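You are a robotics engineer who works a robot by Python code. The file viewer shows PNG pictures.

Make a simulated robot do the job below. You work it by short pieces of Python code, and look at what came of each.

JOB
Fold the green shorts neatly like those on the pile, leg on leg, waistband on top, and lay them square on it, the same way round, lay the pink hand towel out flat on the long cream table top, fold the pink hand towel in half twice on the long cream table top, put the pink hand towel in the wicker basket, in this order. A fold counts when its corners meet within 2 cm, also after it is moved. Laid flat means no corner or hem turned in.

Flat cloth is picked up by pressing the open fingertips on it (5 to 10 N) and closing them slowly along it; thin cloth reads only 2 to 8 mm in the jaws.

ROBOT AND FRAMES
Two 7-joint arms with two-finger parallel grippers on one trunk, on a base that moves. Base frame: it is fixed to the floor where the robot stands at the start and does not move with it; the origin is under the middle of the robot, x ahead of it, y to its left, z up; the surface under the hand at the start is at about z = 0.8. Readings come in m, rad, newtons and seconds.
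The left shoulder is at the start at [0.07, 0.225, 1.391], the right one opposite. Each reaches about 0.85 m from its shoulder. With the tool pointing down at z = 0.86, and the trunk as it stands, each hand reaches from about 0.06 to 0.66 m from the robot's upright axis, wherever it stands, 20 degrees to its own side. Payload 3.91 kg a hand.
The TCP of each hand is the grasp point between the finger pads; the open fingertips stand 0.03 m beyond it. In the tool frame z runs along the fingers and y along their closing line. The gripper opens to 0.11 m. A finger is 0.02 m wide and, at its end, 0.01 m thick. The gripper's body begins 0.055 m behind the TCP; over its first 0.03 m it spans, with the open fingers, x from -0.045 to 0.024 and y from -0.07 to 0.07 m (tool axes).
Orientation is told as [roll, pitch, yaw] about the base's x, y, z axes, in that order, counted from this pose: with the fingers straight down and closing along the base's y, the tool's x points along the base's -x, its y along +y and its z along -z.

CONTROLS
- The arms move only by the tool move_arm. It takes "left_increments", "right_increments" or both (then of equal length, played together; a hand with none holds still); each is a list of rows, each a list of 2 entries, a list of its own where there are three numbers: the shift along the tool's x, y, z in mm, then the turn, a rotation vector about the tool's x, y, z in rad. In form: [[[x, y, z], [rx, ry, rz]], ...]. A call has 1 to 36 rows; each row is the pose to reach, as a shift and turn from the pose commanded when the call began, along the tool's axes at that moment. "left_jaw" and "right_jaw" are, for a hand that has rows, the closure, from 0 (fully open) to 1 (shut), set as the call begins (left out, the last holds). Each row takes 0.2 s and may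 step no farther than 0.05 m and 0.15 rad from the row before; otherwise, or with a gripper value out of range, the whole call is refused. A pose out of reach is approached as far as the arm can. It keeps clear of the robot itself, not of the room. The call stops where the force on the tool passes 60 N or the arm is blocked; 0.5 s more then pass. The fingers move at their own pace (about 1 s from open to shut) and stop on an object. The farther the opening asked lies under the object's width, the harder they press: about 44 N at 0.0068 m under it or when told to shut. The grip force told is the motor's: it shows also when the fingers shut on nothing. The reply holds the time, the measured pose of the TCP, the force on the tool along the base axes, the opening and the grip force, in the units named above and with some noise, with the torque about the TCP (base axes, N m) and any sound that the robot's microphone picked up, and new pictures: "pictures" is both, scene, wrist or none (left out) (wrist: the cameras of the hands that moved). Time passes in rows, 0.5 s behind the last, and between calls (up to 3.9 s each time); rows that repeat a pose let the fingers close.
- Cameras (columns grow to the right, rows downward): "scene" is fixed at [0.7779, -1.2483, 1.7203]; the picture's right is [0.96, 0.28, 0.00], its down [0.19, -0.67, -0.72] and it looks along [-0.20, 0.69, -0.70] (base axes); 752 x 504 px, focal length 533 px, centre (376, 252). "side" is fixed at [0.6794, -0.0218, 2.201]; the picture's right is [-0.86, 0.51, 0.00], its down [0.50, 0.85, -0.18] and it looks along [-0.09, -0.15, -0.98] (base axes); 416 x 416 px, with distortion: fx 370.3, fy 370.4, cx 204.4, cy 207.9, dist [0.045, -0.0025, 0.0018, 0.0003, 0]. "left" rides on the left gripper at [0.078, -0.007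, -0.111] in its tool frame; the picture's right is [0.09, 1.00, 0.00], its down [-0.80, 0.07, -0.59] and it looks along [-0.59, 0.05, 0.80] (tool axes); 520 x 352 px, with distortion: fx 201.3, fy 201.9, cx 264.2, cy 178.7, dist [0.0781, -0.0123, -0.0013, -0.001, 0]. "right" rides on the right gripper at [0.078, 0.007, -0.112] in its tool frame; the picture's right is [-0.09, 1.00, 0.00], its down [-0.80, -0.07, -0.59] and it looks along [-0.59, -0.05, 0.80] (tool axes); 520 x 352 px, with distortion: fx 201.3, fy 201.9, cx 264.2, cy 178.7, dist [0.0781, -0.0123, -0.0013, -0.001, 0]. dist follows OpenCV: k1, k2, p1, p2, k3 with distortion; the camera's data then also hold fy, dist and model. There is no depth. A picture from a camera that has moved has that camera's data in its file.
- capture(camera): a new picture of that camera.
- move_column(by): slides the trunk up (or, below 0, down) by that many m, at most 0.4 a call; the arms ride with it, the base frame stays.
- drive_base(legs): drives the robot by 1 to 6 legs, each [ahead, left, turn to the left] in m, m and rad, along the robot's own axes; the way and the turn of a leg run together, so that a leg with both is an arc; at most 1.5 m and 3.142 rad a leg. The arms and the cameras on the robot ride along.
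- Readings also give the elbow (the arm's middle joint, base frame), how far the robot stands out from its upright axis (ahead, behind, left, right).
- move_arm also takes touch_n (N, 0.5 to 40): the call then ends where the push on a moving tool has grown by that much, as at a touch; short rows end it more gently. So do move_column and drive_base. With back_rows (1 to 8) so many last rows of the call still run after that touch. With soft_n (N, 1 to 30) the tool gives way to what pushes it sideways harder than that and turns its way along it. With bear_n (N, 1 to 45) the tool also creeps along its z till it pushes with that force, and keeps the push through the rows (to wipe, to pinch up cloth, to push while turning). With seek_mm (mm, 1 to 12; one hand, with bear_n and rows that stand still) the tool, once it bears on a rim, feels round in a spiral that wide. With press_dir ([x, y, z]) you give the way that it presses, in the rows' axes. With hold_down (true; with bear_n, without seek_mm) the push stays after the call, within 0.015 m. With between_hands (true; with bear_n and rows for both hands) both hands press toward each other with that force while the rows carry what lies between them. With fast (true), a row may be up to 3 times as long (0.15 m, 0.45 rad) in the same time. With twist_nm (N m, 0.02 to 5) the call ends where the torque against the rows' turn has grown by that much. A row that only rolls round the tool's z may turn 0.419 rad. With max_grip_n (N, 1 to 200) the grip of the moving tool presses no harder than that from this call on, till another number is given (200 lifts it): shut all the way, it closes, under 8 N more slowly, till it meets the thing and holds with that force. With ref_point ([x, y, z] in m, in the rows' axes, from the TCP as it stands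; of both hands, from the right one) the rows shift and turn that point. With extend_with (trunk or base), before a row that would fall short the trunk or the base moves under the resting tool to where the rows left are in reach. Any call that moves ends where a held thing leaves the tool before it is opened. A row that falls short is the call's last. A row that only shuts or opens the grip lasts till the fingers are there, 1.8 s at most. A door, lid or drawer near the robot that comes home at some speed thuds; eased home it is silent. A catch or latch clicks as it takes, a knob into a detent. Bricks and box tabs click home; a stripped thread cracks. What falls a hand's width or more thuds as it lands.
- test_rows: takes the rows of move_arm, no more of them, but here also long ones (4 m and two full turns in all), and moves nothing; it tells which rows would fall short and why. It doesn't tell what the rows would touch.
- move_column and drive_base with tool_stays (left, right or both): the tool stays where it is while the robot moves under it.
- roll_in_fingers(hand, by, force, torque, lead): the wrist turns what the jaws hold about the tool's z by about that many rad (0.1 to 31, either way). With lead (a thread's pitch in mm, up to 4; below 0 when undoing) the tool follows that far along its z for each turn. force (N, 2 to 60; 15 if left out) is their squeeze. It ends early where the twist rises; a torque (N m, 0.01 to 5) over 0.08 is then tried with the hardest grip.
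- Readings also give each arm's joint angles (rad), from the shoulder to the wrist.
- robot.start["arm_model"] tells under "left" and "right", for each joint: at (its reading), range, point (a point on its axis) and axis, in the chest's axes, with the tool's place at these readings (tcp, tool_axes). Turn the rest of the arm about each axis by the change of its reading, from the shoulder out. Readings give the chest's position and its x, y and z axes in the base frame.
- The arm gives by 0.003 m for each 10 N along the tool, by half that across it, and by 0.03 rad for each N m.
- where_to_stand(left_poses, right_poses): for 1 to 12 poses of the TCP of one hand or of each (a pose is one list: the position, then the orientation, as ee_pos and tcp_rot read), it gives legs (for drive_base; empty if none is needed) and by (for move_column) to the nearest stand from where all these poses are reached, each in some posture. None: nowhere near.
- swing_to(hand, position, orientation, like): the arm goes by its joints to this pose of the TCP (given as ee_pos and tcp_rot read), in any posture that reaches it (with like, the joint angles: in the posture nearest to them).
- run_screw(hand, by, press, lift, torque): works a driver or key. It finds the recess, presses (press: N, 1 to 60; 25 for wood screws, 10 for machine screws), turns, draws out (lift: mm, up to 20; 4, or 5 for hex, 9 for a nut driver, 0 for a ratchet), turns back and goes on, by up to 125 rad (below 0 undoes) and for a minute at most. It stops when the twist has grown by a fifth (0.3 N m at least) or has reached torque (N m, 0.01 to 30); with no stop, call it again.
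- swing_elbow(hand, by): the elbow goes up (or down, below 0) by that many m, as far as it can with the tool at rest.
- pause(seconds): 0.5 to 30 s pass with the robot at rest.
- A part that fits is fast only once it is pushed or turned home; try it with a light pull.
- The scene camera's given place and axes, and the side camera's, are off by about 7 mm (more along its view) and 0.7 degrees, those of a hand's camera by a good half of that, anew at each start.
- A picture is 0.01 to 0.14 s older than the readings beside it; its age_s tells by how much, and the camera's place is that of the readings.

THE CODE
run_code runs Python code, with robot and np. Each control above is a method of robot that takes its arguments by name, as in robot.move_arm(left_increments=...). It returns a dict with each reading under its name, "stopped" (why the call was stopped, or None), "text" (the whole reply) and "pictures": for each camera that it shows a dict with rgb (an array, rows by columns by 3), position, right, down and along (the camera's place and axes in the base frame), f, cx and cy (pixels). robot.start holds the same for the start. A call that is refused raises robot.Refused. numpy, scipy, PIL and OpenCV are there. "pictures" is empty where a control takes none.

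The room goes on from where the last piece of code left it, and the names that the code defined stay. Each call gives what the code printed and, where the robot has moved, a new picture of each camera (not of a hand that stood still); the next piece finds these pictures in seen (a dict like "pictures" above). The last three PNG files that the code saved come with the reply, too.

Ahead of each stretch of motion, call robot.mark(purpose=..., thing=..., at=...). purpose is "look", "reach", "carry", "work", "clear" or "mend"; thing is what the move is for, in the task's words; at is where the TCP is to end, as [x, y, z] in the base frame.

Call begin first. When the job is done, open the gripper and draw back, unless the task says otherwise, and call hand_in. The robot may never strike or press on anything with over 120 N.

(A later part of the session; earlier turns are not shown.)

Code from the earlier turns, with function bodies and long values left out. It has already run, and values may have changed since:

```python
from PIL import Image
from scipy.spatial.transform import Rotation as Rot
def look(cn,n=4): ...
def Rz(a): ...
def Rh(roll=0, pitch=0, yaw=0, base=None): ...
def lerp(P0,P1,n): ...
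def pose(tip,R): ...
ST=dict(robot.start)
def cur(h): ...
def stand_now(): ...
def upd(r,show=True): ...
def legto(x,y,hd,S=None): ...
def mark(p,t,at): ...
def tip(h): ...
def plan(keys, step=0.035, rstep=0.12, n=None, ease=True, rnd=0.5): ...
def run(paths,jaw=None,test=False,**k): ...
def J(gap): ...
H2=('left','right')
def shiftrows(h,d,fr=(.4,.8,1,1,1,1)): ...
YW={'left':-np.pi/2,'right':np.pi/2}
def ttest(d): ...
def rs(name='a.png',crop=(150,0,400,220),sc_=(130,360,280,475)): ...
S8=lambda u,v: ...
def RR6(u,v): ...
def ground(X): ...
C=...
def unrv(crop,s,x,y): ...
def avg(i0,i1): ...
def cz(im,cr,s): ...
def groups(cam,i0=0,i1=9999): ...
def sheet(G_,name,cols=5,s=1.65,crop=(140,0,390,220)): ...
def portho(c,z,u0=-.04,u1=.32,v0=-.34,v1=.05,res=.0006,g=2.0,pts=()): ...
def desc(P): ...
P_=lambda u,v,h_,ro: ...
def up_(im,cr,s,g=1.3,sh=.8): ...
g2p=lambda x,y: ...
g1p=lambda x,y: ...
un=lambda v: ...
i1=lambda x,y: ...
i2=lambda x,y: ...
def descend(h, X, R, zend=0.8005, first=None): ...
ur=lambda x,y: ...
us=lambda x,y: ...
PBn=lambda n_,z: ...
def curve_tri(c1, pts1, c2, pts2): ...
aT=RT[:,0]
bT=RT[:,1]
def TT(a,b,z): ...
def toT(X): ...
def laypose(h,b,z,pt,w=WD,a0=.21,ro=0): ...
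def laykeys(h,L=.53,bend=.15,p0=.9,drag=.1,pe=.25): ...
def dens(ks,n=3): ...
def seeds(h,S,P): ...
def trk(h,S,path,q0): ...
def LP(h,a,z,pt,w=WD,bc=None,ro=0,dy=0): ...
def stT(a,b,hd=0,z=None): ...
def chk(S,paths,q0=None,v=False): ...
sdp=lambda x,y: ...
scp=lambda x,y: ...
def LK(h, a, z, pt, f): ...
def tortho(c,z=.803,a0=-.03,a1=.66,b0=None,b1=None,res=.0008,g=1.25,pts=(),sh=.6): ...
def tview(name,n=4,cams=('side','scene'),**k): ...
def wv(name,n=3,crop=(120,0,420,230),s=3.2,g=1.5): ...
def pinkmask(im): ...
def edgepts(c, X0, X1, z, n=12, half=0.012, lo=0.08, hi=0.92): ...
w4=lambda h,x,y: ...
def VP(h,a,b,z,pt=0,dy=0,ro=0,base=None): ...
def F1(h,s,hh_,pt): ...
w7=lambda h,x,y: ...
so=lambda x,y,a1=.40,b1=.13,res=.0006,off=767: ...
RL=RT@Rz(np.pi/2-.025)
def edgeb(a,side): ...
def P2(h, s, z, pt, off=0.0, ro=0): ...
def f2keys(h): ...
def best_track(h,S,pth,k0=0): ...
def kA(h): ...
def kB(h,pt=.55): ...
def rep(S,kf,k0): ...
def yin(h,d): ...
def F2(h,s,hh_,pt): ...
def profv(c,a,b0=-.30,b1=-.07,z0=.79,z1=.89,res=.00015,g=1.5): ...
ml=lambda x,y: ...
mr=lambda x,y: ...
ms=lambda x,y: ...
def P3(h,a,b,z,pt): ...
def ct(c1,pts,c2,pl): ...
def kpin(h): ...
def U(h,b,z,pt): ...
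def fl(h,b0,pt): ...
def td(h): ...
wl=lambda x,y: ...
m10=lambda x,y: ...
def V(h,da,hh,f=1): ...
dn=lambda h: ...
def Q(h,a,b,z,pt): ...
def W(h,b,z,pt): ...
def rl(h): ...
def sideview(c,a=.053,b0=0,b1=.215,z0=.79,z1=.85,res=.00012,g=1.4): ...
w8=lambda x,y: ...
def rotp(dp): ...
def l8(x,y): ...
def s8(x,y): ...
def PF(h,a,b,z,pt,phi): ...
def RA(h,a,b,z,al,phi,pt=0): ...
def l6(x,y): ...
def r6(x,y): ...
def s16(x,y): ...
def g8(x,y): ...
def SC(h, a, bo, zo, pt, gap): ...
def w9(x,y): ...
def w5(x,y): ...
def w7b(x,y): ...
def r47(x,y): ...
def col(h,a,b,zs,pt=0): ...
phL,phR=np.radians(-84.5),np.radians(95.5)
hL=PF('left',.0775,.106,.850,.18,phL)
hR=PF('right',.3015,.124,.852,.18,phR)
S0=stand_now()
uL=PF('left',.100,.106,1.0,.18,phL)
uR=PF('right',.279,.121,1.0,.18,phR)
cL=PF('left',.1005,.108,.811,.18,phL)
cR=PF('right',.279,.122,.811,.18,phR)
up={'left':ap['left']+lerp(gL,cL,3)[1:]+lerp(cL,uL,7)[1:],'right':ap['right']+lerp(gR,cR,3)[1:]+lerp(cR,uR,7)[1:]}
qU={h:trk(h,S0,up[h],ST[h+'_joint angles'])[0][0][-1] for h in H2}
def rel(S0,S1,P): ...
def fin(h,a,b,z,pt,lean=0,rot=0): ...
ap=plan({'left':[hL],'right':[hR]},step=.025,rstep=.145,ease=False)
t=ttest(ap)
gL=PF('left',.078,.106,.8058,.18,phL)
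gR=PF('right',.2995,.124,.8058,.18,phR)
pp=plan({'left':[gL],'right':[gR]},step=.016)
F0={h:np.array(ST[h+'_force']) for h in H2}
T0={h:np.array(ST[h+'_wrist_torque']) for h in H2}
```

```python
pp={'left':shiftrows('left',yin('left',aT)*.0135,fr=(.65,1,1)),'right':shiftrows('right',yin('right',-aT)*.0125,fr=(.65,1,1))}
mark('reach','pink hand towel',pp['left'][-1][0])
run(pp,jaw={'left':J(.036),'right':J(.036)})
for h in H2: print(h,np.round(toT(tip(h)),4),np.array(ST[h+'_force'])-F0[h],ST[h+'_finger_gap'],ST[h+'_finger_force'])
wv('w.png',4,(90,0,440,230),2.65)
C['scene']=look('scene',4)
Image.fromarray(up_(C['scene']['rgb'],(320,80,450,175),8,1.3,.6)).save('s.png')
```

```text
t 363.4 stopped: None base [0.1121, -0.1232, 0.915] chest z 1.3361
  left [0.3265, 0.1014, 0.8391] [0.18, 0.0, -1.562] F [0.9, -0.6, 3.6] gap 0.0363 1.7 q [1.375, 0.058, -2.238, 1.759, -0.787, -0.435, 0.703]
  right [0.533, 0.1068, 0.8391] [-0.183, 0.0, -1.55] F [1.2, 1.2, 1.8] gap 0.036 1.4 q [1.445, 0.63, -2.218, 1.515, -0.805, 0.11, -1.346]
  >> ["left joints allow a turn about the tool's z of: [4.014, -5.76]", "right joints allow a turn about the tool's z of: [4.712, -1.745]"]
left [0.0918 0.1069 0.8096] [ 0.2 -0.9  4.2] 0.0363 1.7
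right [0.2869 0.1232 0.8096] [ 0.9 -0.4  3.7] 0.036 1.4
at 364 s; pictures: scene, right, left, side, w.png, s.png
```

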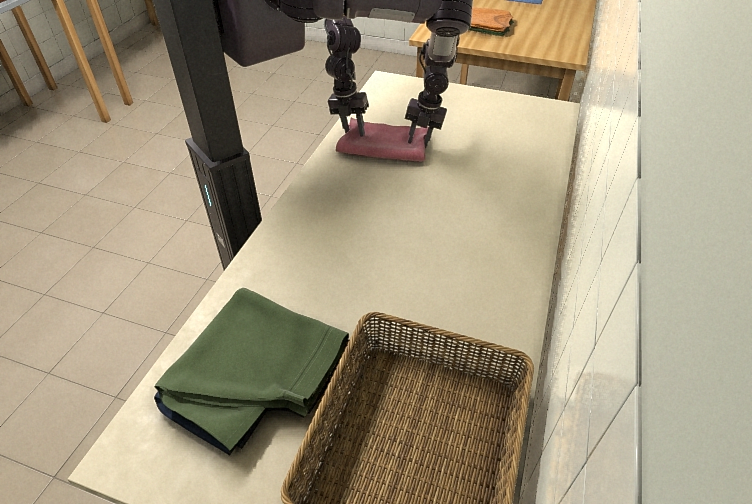

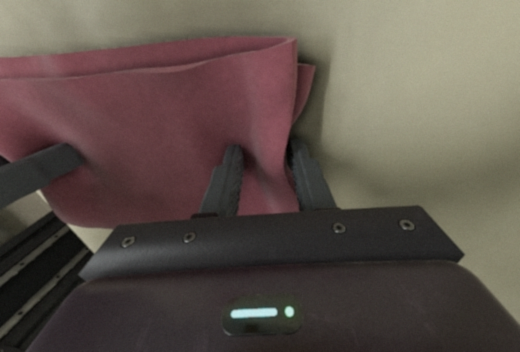

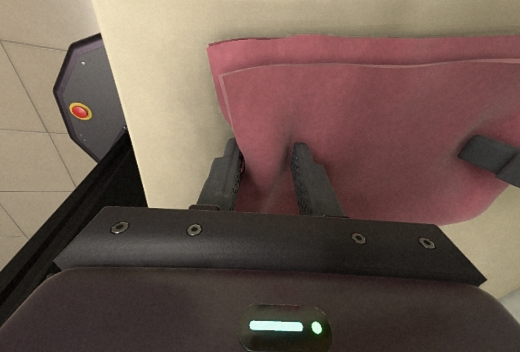

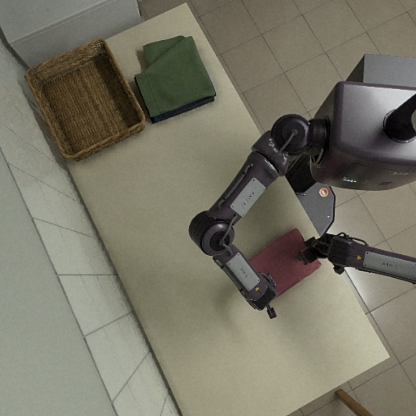

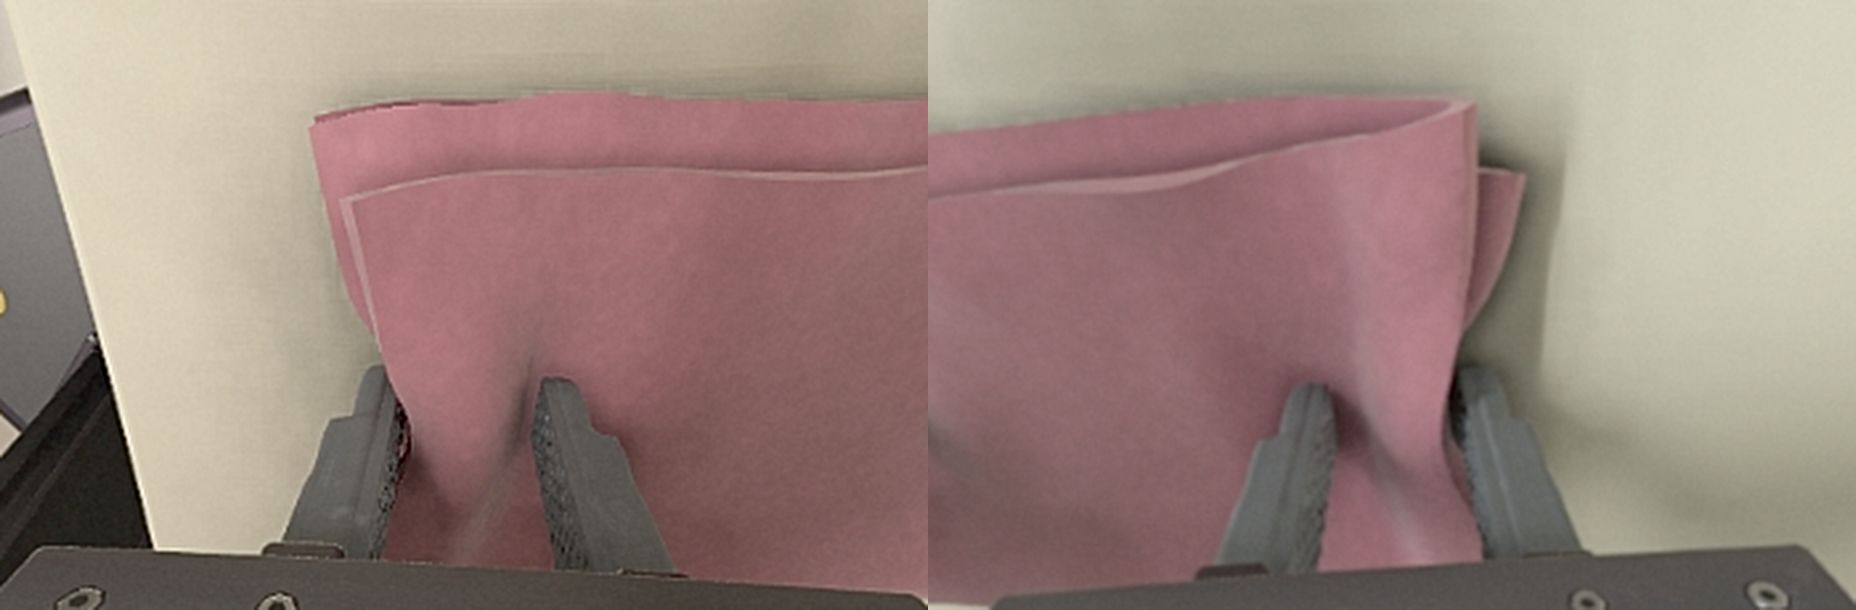

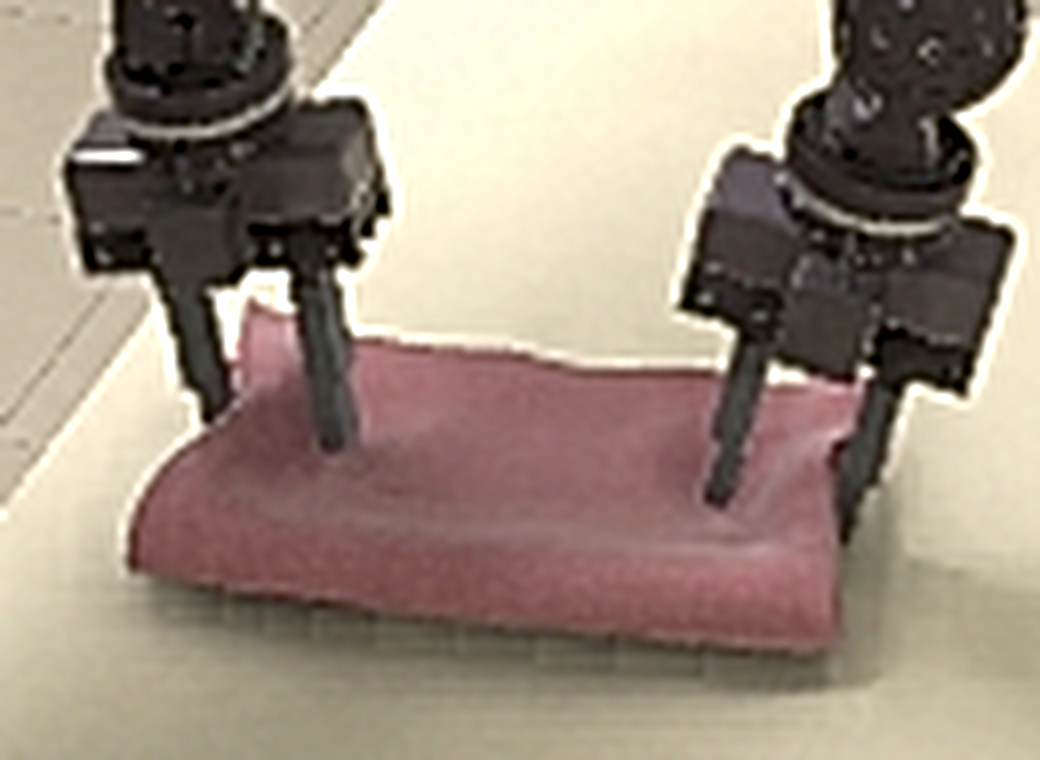

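```python
ax=np.cos(.07)*aT+np.sin(.07)*bT
pp={'left':shiftrows('left',ax*.009,fr=(.35,.7,1,1,1,1)),'right':shiftrows('right',-ax*.009,fr=(.35,.7,1,1,1,1))}
run(pp,jaw={'left':1,'right':1},max_grip_n=20)
for h in H2: print(h,np.round(toT(tip(h)),4),np.array(ST[h+'_force'])-F0[h],ST[h+'_finger_gap'],ST[h+'_finger_force'])
wv('w.png',4,(90,0,440,230),2.65)
C['scene']=look('scene',4)
Image.fromarray(up_(C['scene']['rgb'],(320,80,450,175),8,1.3,.6)).save('s.png')
```

```text
t 366.0 stopped: None base [0.1121, -0.1232, 0.915] chest z 1.3361
  left [0.3351, 0.1012, 0.8407] [0.181, 0.005, -1.557] F [0.5, 0.4, 7.6] gap 0.016 18.0 q [1.372, 0.04, -2.222, 1.733, -0.803, -0.424, 0.709]
  right [0.523, 0.1075, 0.841] [-0.181, 0.003, -1.55] F [1.8, 0.5, 5.9] gap 0.0129 16.2 q [1.442, 0.628, -2.21, 1.539, -0.806, 0.091, -1.328]
  >> ["left joints allow a turn about the tool's z of: [4.014, -5.76]", "right joints allow a turn about the tool's z of: [4.712, -1.745]"]
left [0.1004 0.1073 0.8112] [-0.2  0.1  8.2] 0.016 18.0
right [0.2769 0.1235 0.8115] [ 1.5 -1.1  7.8] 0.0129 16.2
at 366 s; pictures: scene, right, left, side, w.png, s.png
```

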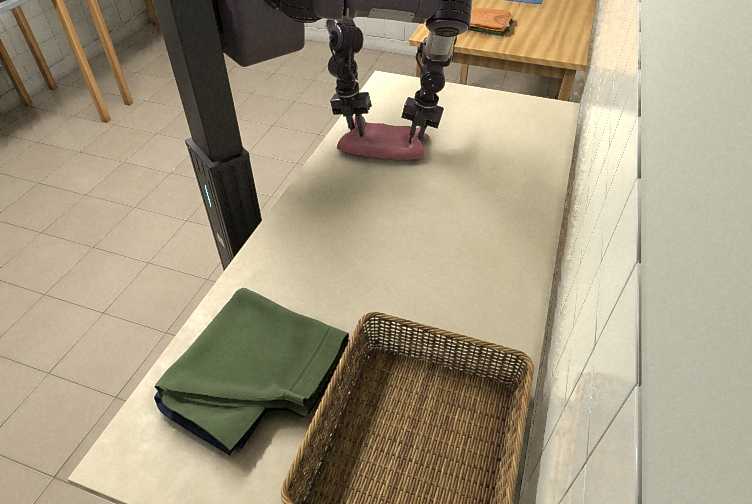

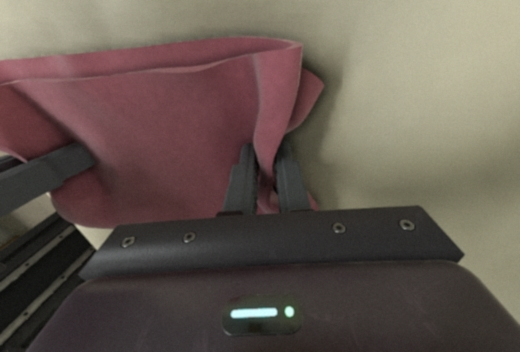

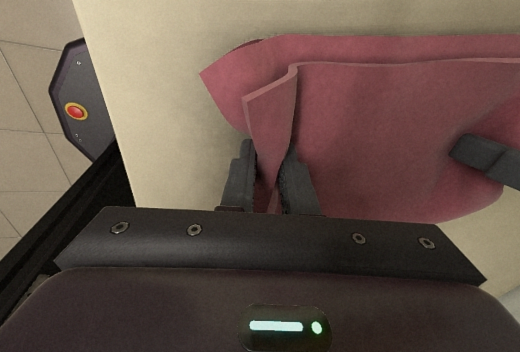

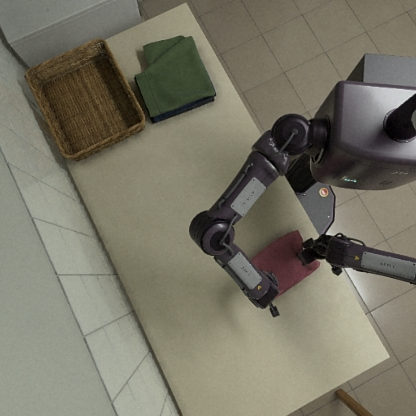

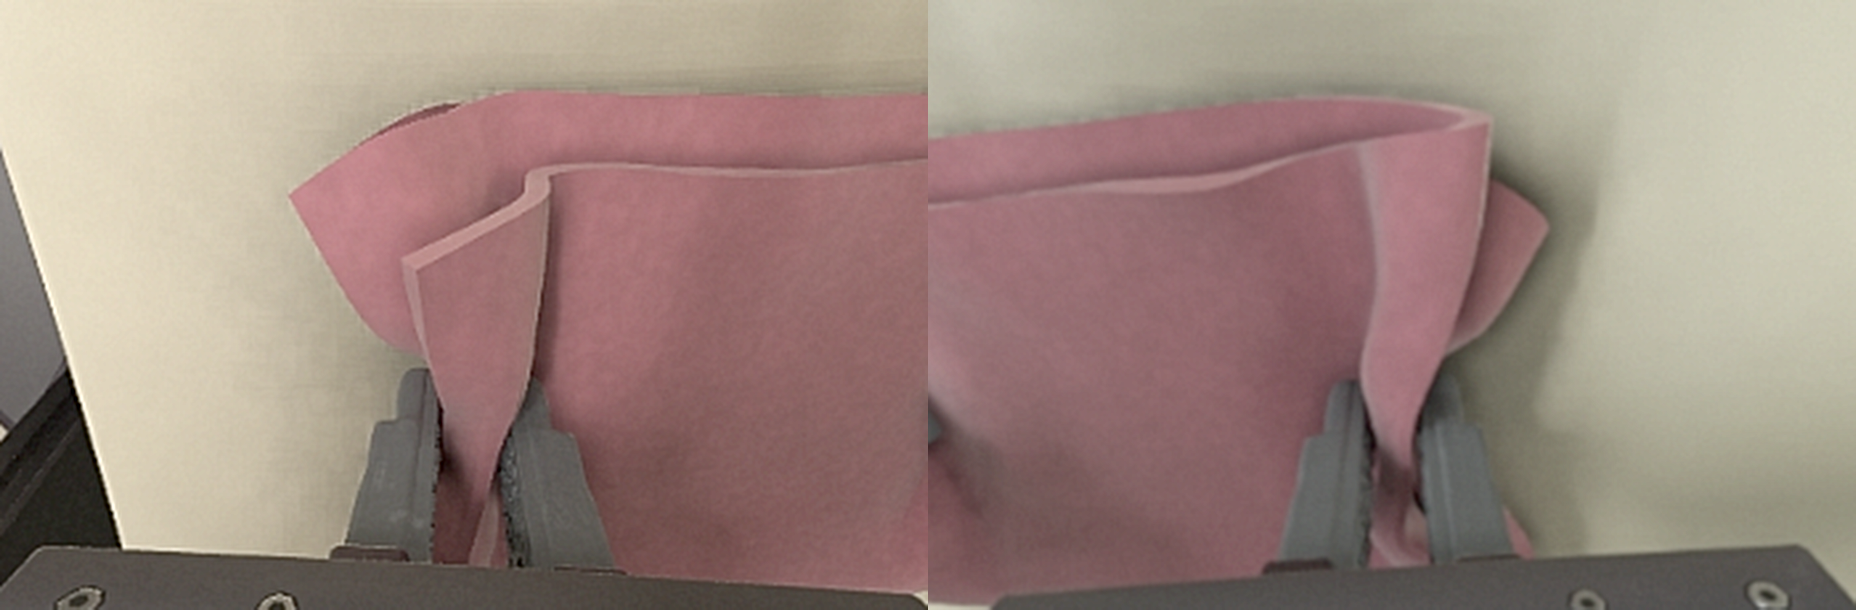

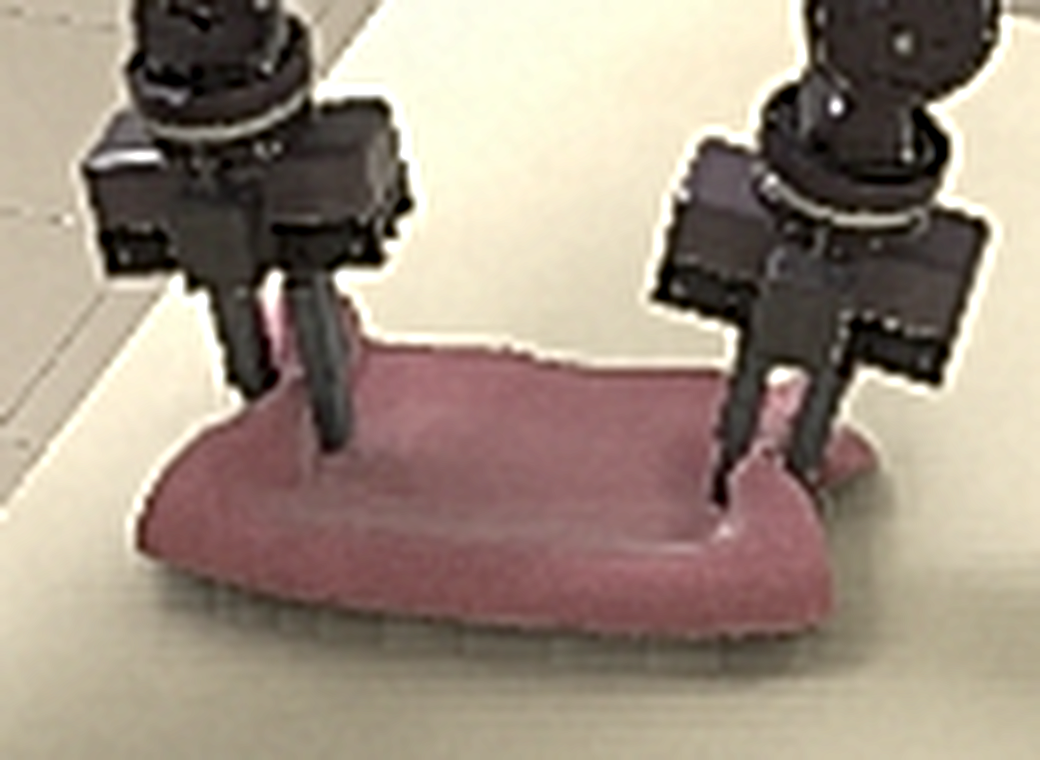

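```python
pp={h:plan({h:[(cur(h)[0]+[0,0,.065],cur(h)[1])]},step=.022)[h] for h in H2}
mark('carry','pink hand towel',pp['left'][-1][0])
run(pp)
for h in H2: print(h,np.round(toT(tip(h)),4),np.array(ST[h+'_force'])-F0[h],ST[h+'_finger_gap'],ST[h+'_finger_force'])
wv('w.png',4,(90,0,440,230),2.65)
C['scene']=look('scene',4)
Image.fromarray(up_(C['scene']['rgb'],(320,80,450,175),8,1.3,.6)).save('s.png')
```

```text
t 367.3 stopped: None base [0.1121, -0.1232, 0.915] chest z 1.3356
  left [0.3348, 0.1022, 0.9026] [0.18, 0.005, -1.557] F [2.3, -0.7, -1.2] gap 0.0141 17.6 q [1.503, 0.08, -2.124, 1.895, -0.934, -0.379, 0.827]
  right [0.5237, 0.1065, 0.9025] [-0.175, 0.002, -1.55] F [-0.4, 1.2, -3.5] gap 0.0099 19.1 q [1.578, 0.714, -2.169, 1.703, -0.927, 0.094, -1.276]
  >> ["left joints allow a turn about the tool's z of: [2.618, -2.443]", "right joints allow a turn about the tool's z of: [4.538, -1.92]"]
left [0.1001 0.1083 0.8731] [ 1.6 -1.  -0.6] 0.0141 17.6
right [0.2779 0.1225 0.873 ] [-0.7 -0.4 -1.6] 0.0099 19.1
at 368 s; pictures: scene, right, left, side, w.png, s.png
```

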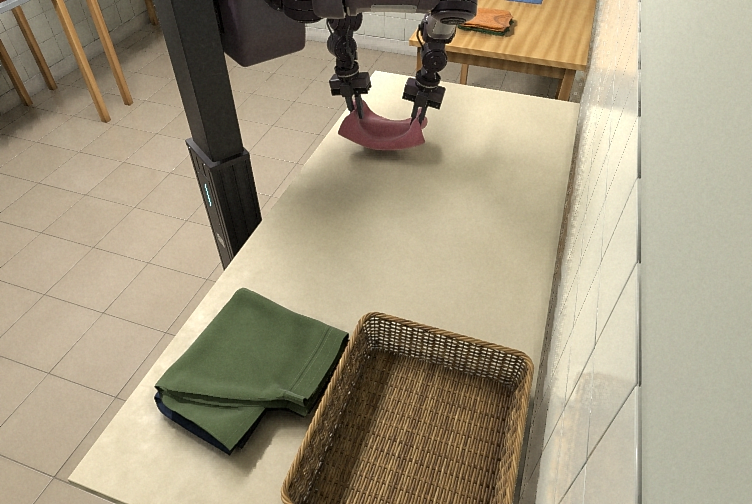

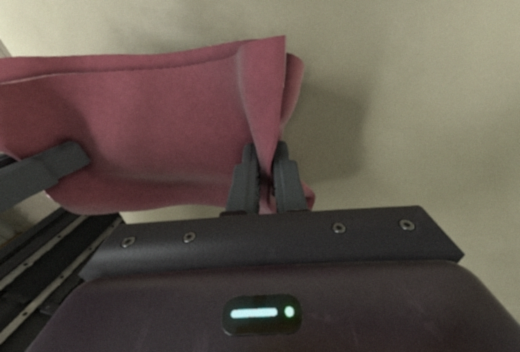

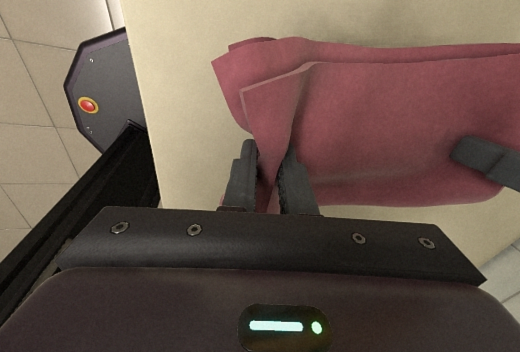

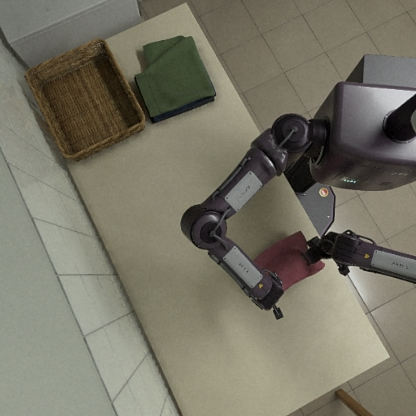

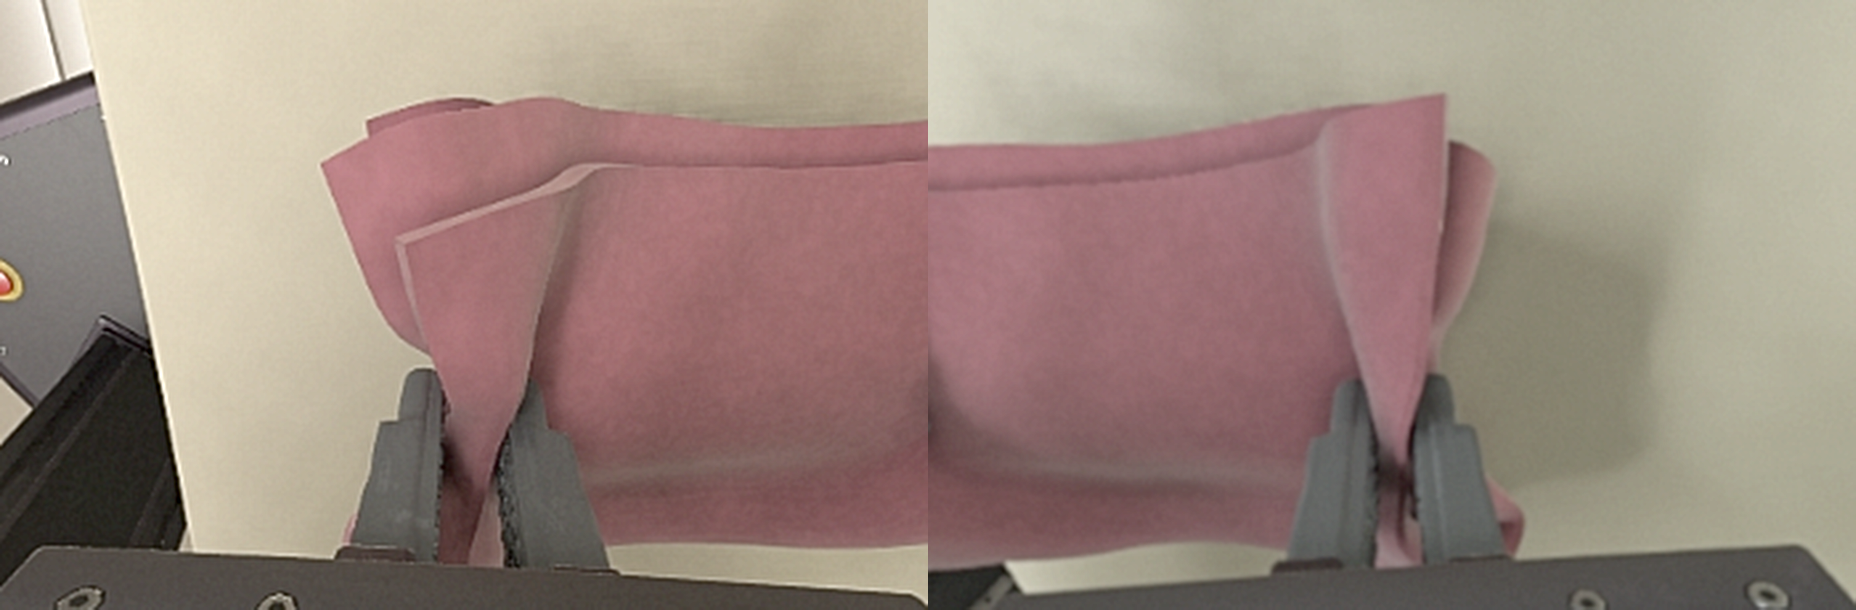

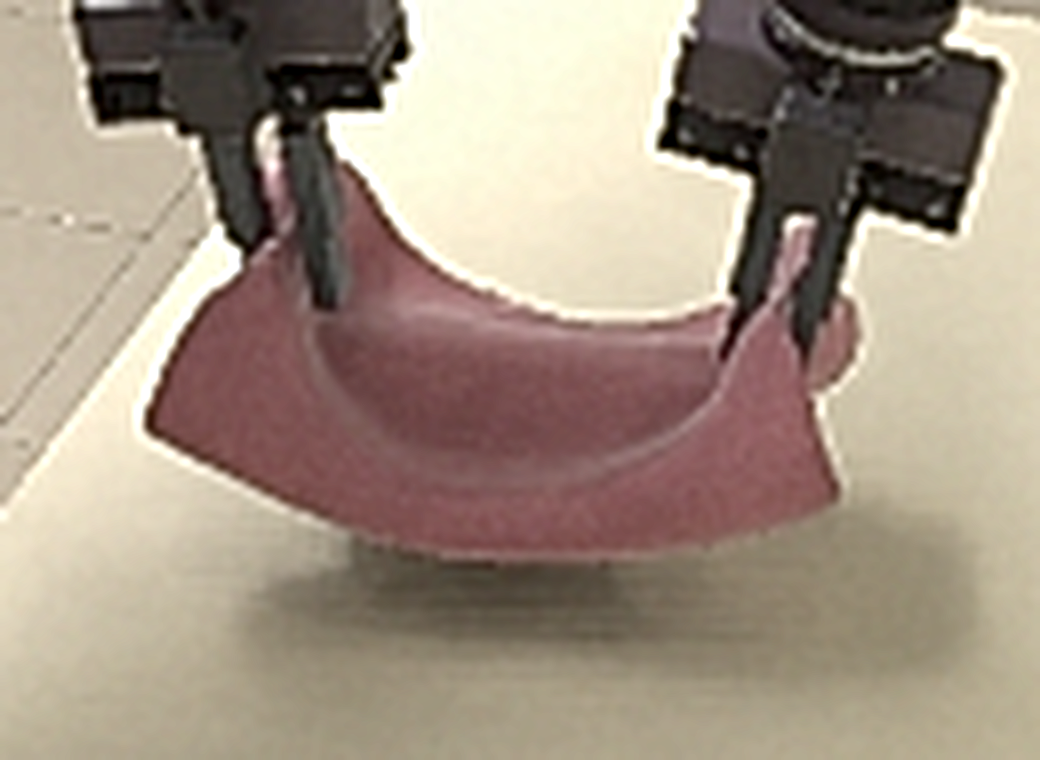

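```python
pp={h:plan({h:[(cur(h)[0]+[0,0,.125],cur(h)[1])]},step=.03)[h] for h in H2}
t=ttest(pp);print(t)
mark('carry','pink hand towel',pp['left'][-1][0])
run(pp)
for h in H2: print(h,np.round(toT(tip(h)),4),np.array(ST[h+'_force'])-F0[h],ST[h+'_finger_gap'],ST[h+'_finger_force'])
wv('w.png',4,(90,0,440,230),2.65)
C['scene']=look('scene',4)
Image.fromarray(up_(C['scene']['rgb'],(320,30,450,175),7,1.3,.6)).save('s.png')
```

```text
every row is in reach
t 369.4 stopped: None base [0.1121, -0.1232, 0.915] chest z 1.334
  left [0.3355, 0.1023, 1.0274] [0.18, 0.005, -1.557] F [2.1, -0.8, -1.7] gap 0.0141 17.3 q [1.742, 0.157, -1.868, 2.114, -1.164, -0.154, 1.018]
  right [0.5242, 0.107, 1.0274] [-0.175, 0.0, -1.55] F [-1.1, 1.5, -2.9] gap 0.0099 18.7 q [1.855, 0.82, -2.082, 1.902, -1.159, 0.244, -1.185]
  >> ["left joints allow a turn about the tool's z of: [4.189, -2.094]", "right joints allow a turn about the tool's z of: [4.189, -1.92]"]
left [0.1008 0.1084 0.9979] [ 1.4 -1.1 -1.1] 0.0141 17.3
right [0.2783 0.1229 0.9979] [-1.4 -0.1 -1. ] 0.0099 18.7
at 370 s; pictures: scene, right, left, side, w.png, s.png
```

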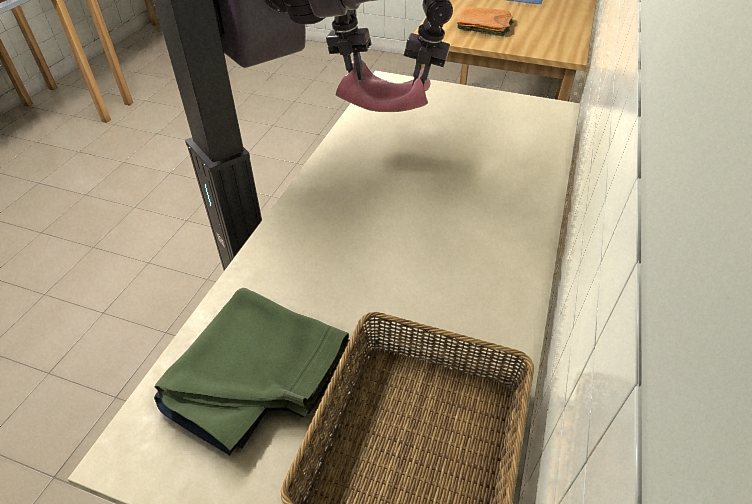

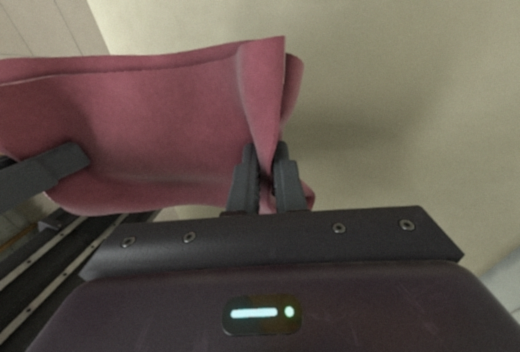

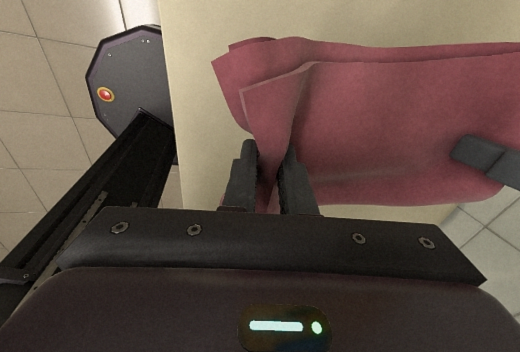

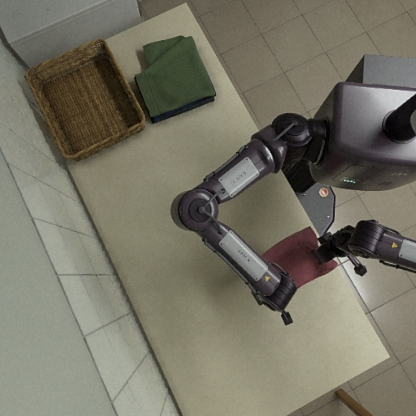

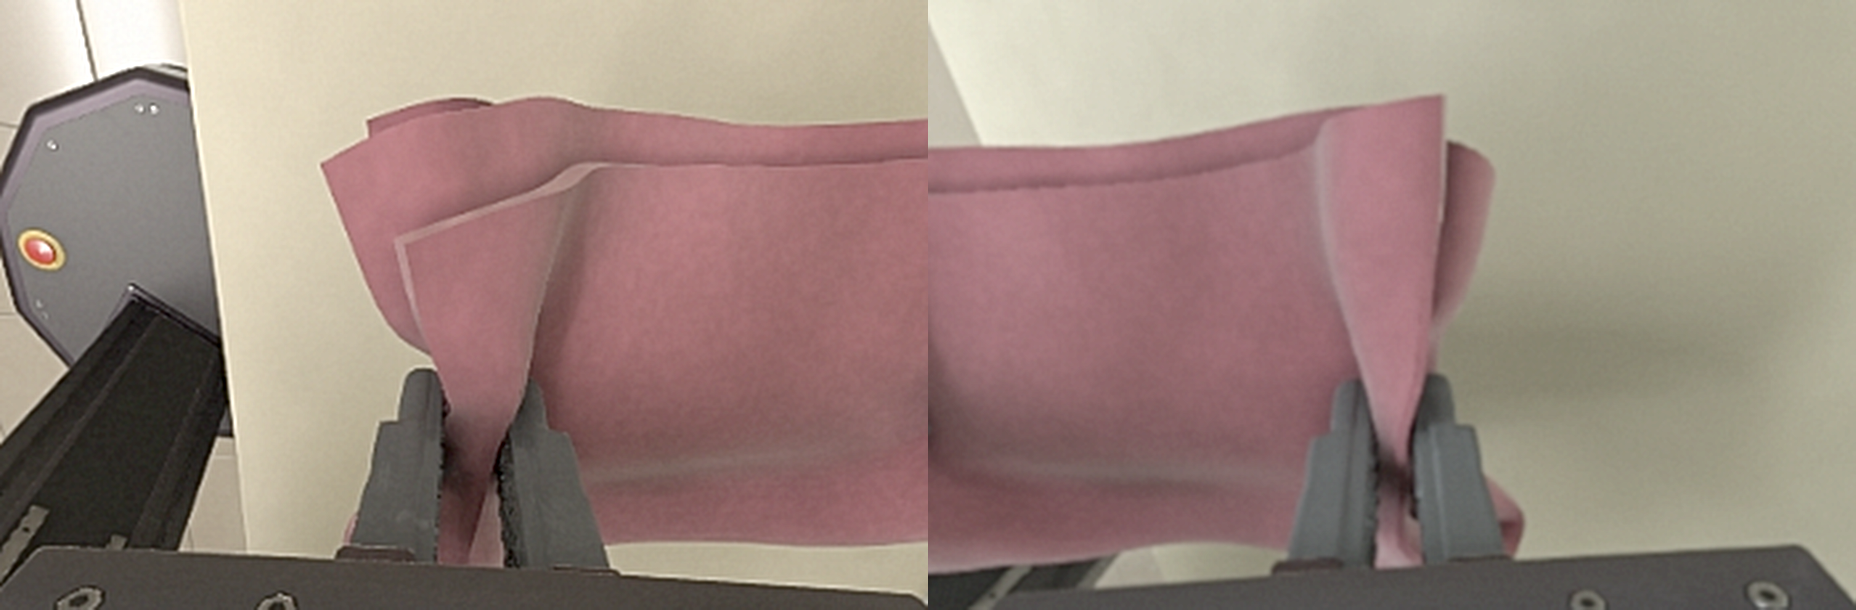

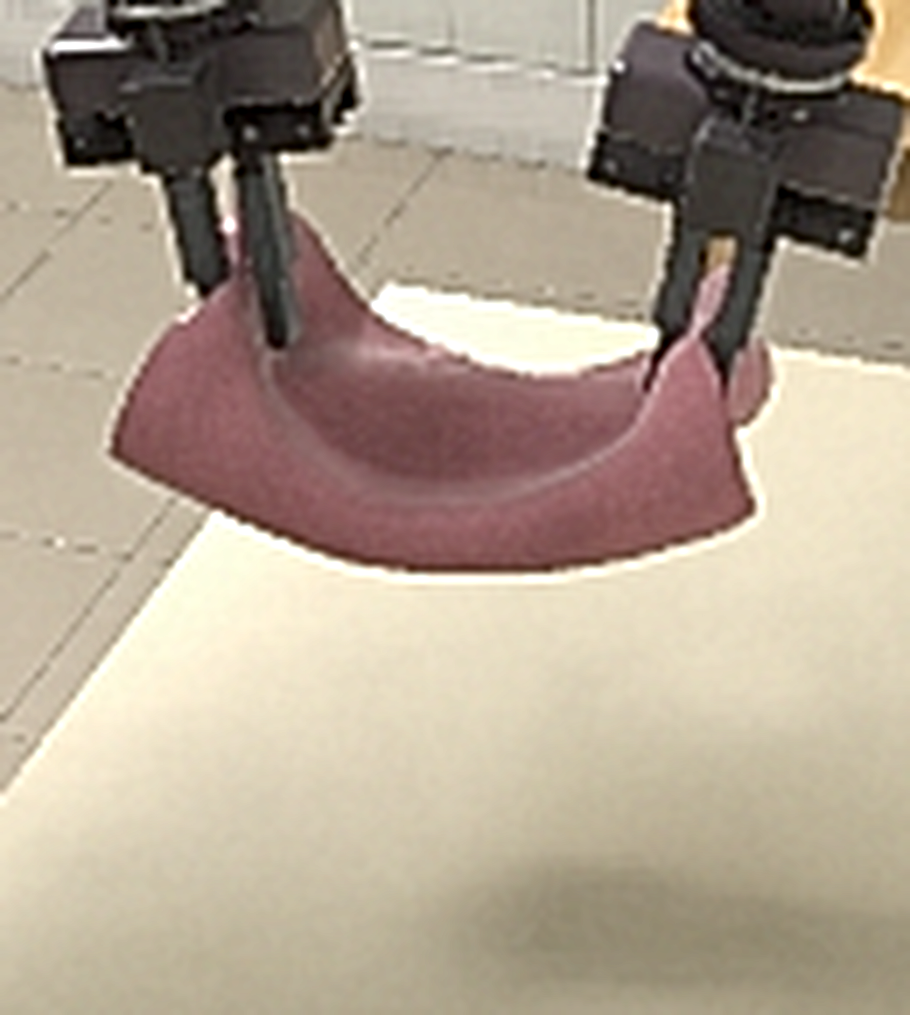

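```python
C['side']=look('side',6)
Image.fromarray(up_(C['side']['rgb'],(0,0,300,150),5,1.3,.6)).save('s.png')
print(toT(np.array(ST['right_elbow'])),toT(np.array(ST['left_elbow'])),toT(C['side']['position']))
S0=stand_now();U={h:cur(h) for h in H2};q0={h:ST[h+'_joint angles'] for h in H2}
for ba,bb,hd in [(-.03,-.63,-.25),(-.03,-.62,-.25),(-.03,-.60,-.3),(-.03,-.58,-.35),(-.03,-.55,-.42)]:
    S1=stT(ba,bb,hd,S0[3]);P={}
    for h,b in(('left',-.708),('right',-.886)):
        P[h]=dens([rel(S0,S1,U[h]),fin(h,.53,b,.98,.16),fin(h,.53,b,.87,.12),fin(h,.525,b,.825,.10)],4)
    el=toT(rel(S0,S1,(np.array(ST['right_elbow']),np.eye(3)))[0])
    print(ba,bb,hd,chk(S1,P,q0),'elbow',el.round(2),[toT(P[h][0][0]).round(2) for h in H2])
```

```text
[ 0.4004 -0.1384  1.386 ] [-0.1202  0.3157  1.379 ] [0.4463 0.004  2.2027]
-0.03 -0.63 -0.25 ({'left': 0.0, 'right': 0.0}, array([0.088, 0.058]), {'left': 0.35, 'right': 0.27}) elbow [ 0.14 -1.12  1.39] [array([ 0.27, -0.75,  1.03]), array([ 0.34, -0.92,  1.03])]
-0.03 -0.62 -0.25 ({'left': 0.0, 'right': 0.0}, array([0.088, 0.058]), {'left': 0.35, 'right': 0.26}) elbow [ 0.14 -1.11  1.39] [array([ 0.27, -0.74,  1.03]), array([ 0.34, -0.91,  1.03])]
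-0.03 -0.6 -0.3 ({'left': 0.0, 'right': 0.0}, array([0.088, 0.058]), {'left': 0.35, 'right': 0.11}) elbow [ 0.11 -1.09  1.39] [array([ 0.26, -0.73,  1.03]), array([ 0.33, -0.91,  1.03])]
-0.03 -0.58 -0.35 ({'left': 0.0, 'right': 0.008}, array([0.086, 0.058]), {'left': 0.35, 'right': 0.04}) elbow [ 0.09 -1.08  1.39] [array([ 0.25, -0.73,  1.03]), array([ 0.31, -0.9 ,  1.03])]
-0.03 -0.55 -0.42 ({'left': 0.0, 'right': 0.031}, array([0.078, 0.058]), {'left': 0.35, 'right': 0.04}) elbow [ 0.05 -1.06  1.39] [array([ 0.24, -0.71,  1.03]), array([ 0.29, -0.9 ,  1.03])]
at 370 s; pictures: s.png
```

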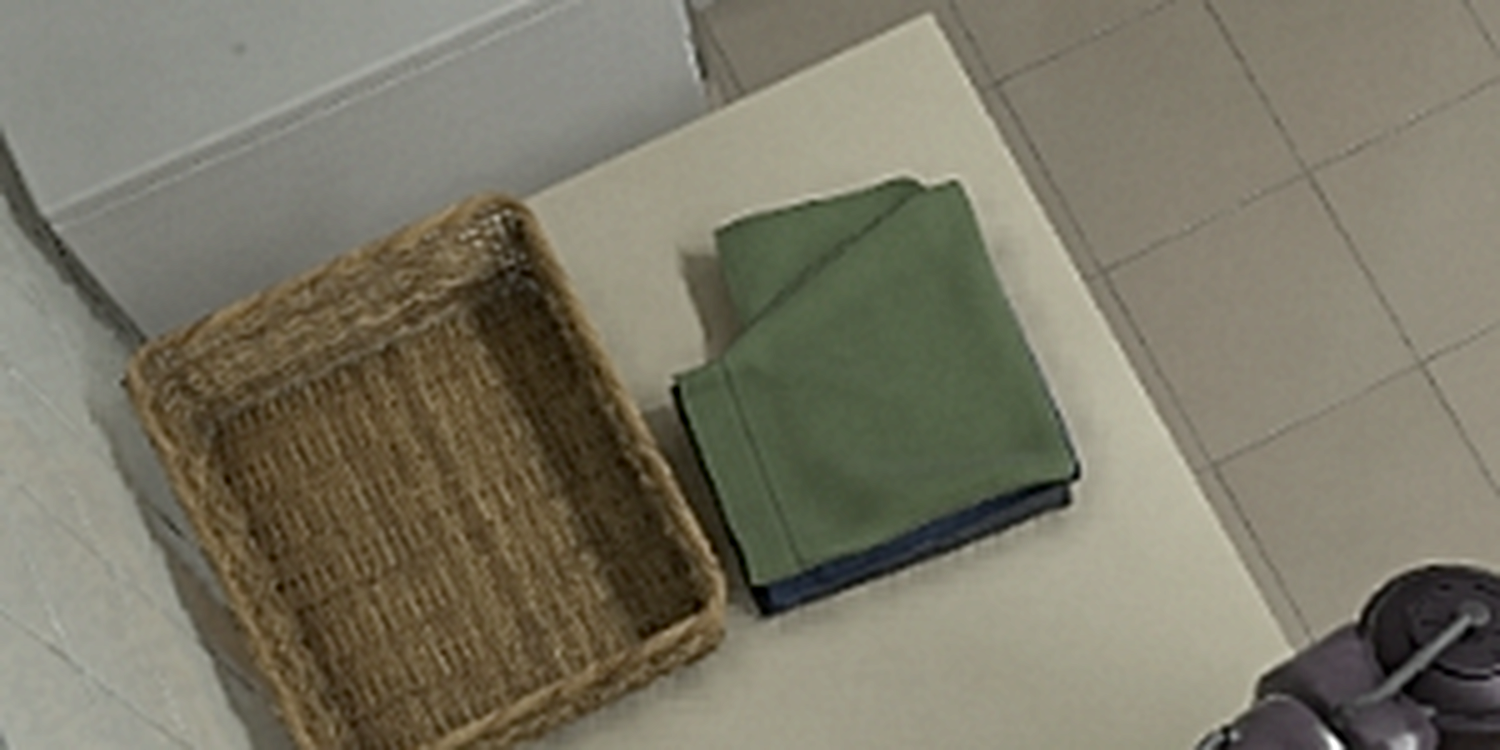

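```python
Sm=stT(-.085,-.385,.36);S1=stT(-.03,-.628,-.25)
legs=[legto(*Sm[:3]),legto(*S1[:3],S=Sm)];print(legs)
mark('carry','pink hand towel',rel(S0,S1,U['left'])[0])
upd(robot.drive_base(legs=legs))
print(toT(np.array([*stand_now()[:2],0])),stand_now()[2]+.057)
for h in H2: print(h,np.round(toT(tip(h)),4),ST[h+'_finger_gap'],ST[h+'_finger_force'])
wv('w.png',4,(0,0,520,230),1.8)
C['scene']=look('scene',4)
Image.fromarray(up_(C['scene']['rgb'],(150,180,560,504),3,1.3,.6)).save('s.png')
```

```text
[[-0.1363, -0.2224, -0.612], [0.0422, -0.2495, -0.61]]
t 373.9 stopped: None base [0.1729, -0.6288, -0.291] chest z 1.334
  left [0.4599, -0.7592, 1.0275] [0.176, 0.004, -2.765] F [1.1, -1.8, -0.5] gap 0.013 17.8 q [1.74, 0.157, -1.866, 2.112, -1.166, -0.15, 1.019]
  right [0.5309, -0.9336, 1.027] [-0.182, 0.002, -2.761] F [2.4, 2.0, -0.7] gap 0.0097 17.5 q [1.854, 0.82, -2.08, 1.899, -1.157, 0.25, -1.187]
[-0.0253 -0.6313  0.    ] -0.23399999999999999
left [ 0.271  -0.7498  0.998 ] 0.013 17.8
right [ 0.3473 -0.9102  0.9975] 0.0097 17.5
at 375 s; pictures: scene, right, left, side, w.png, s.png
```

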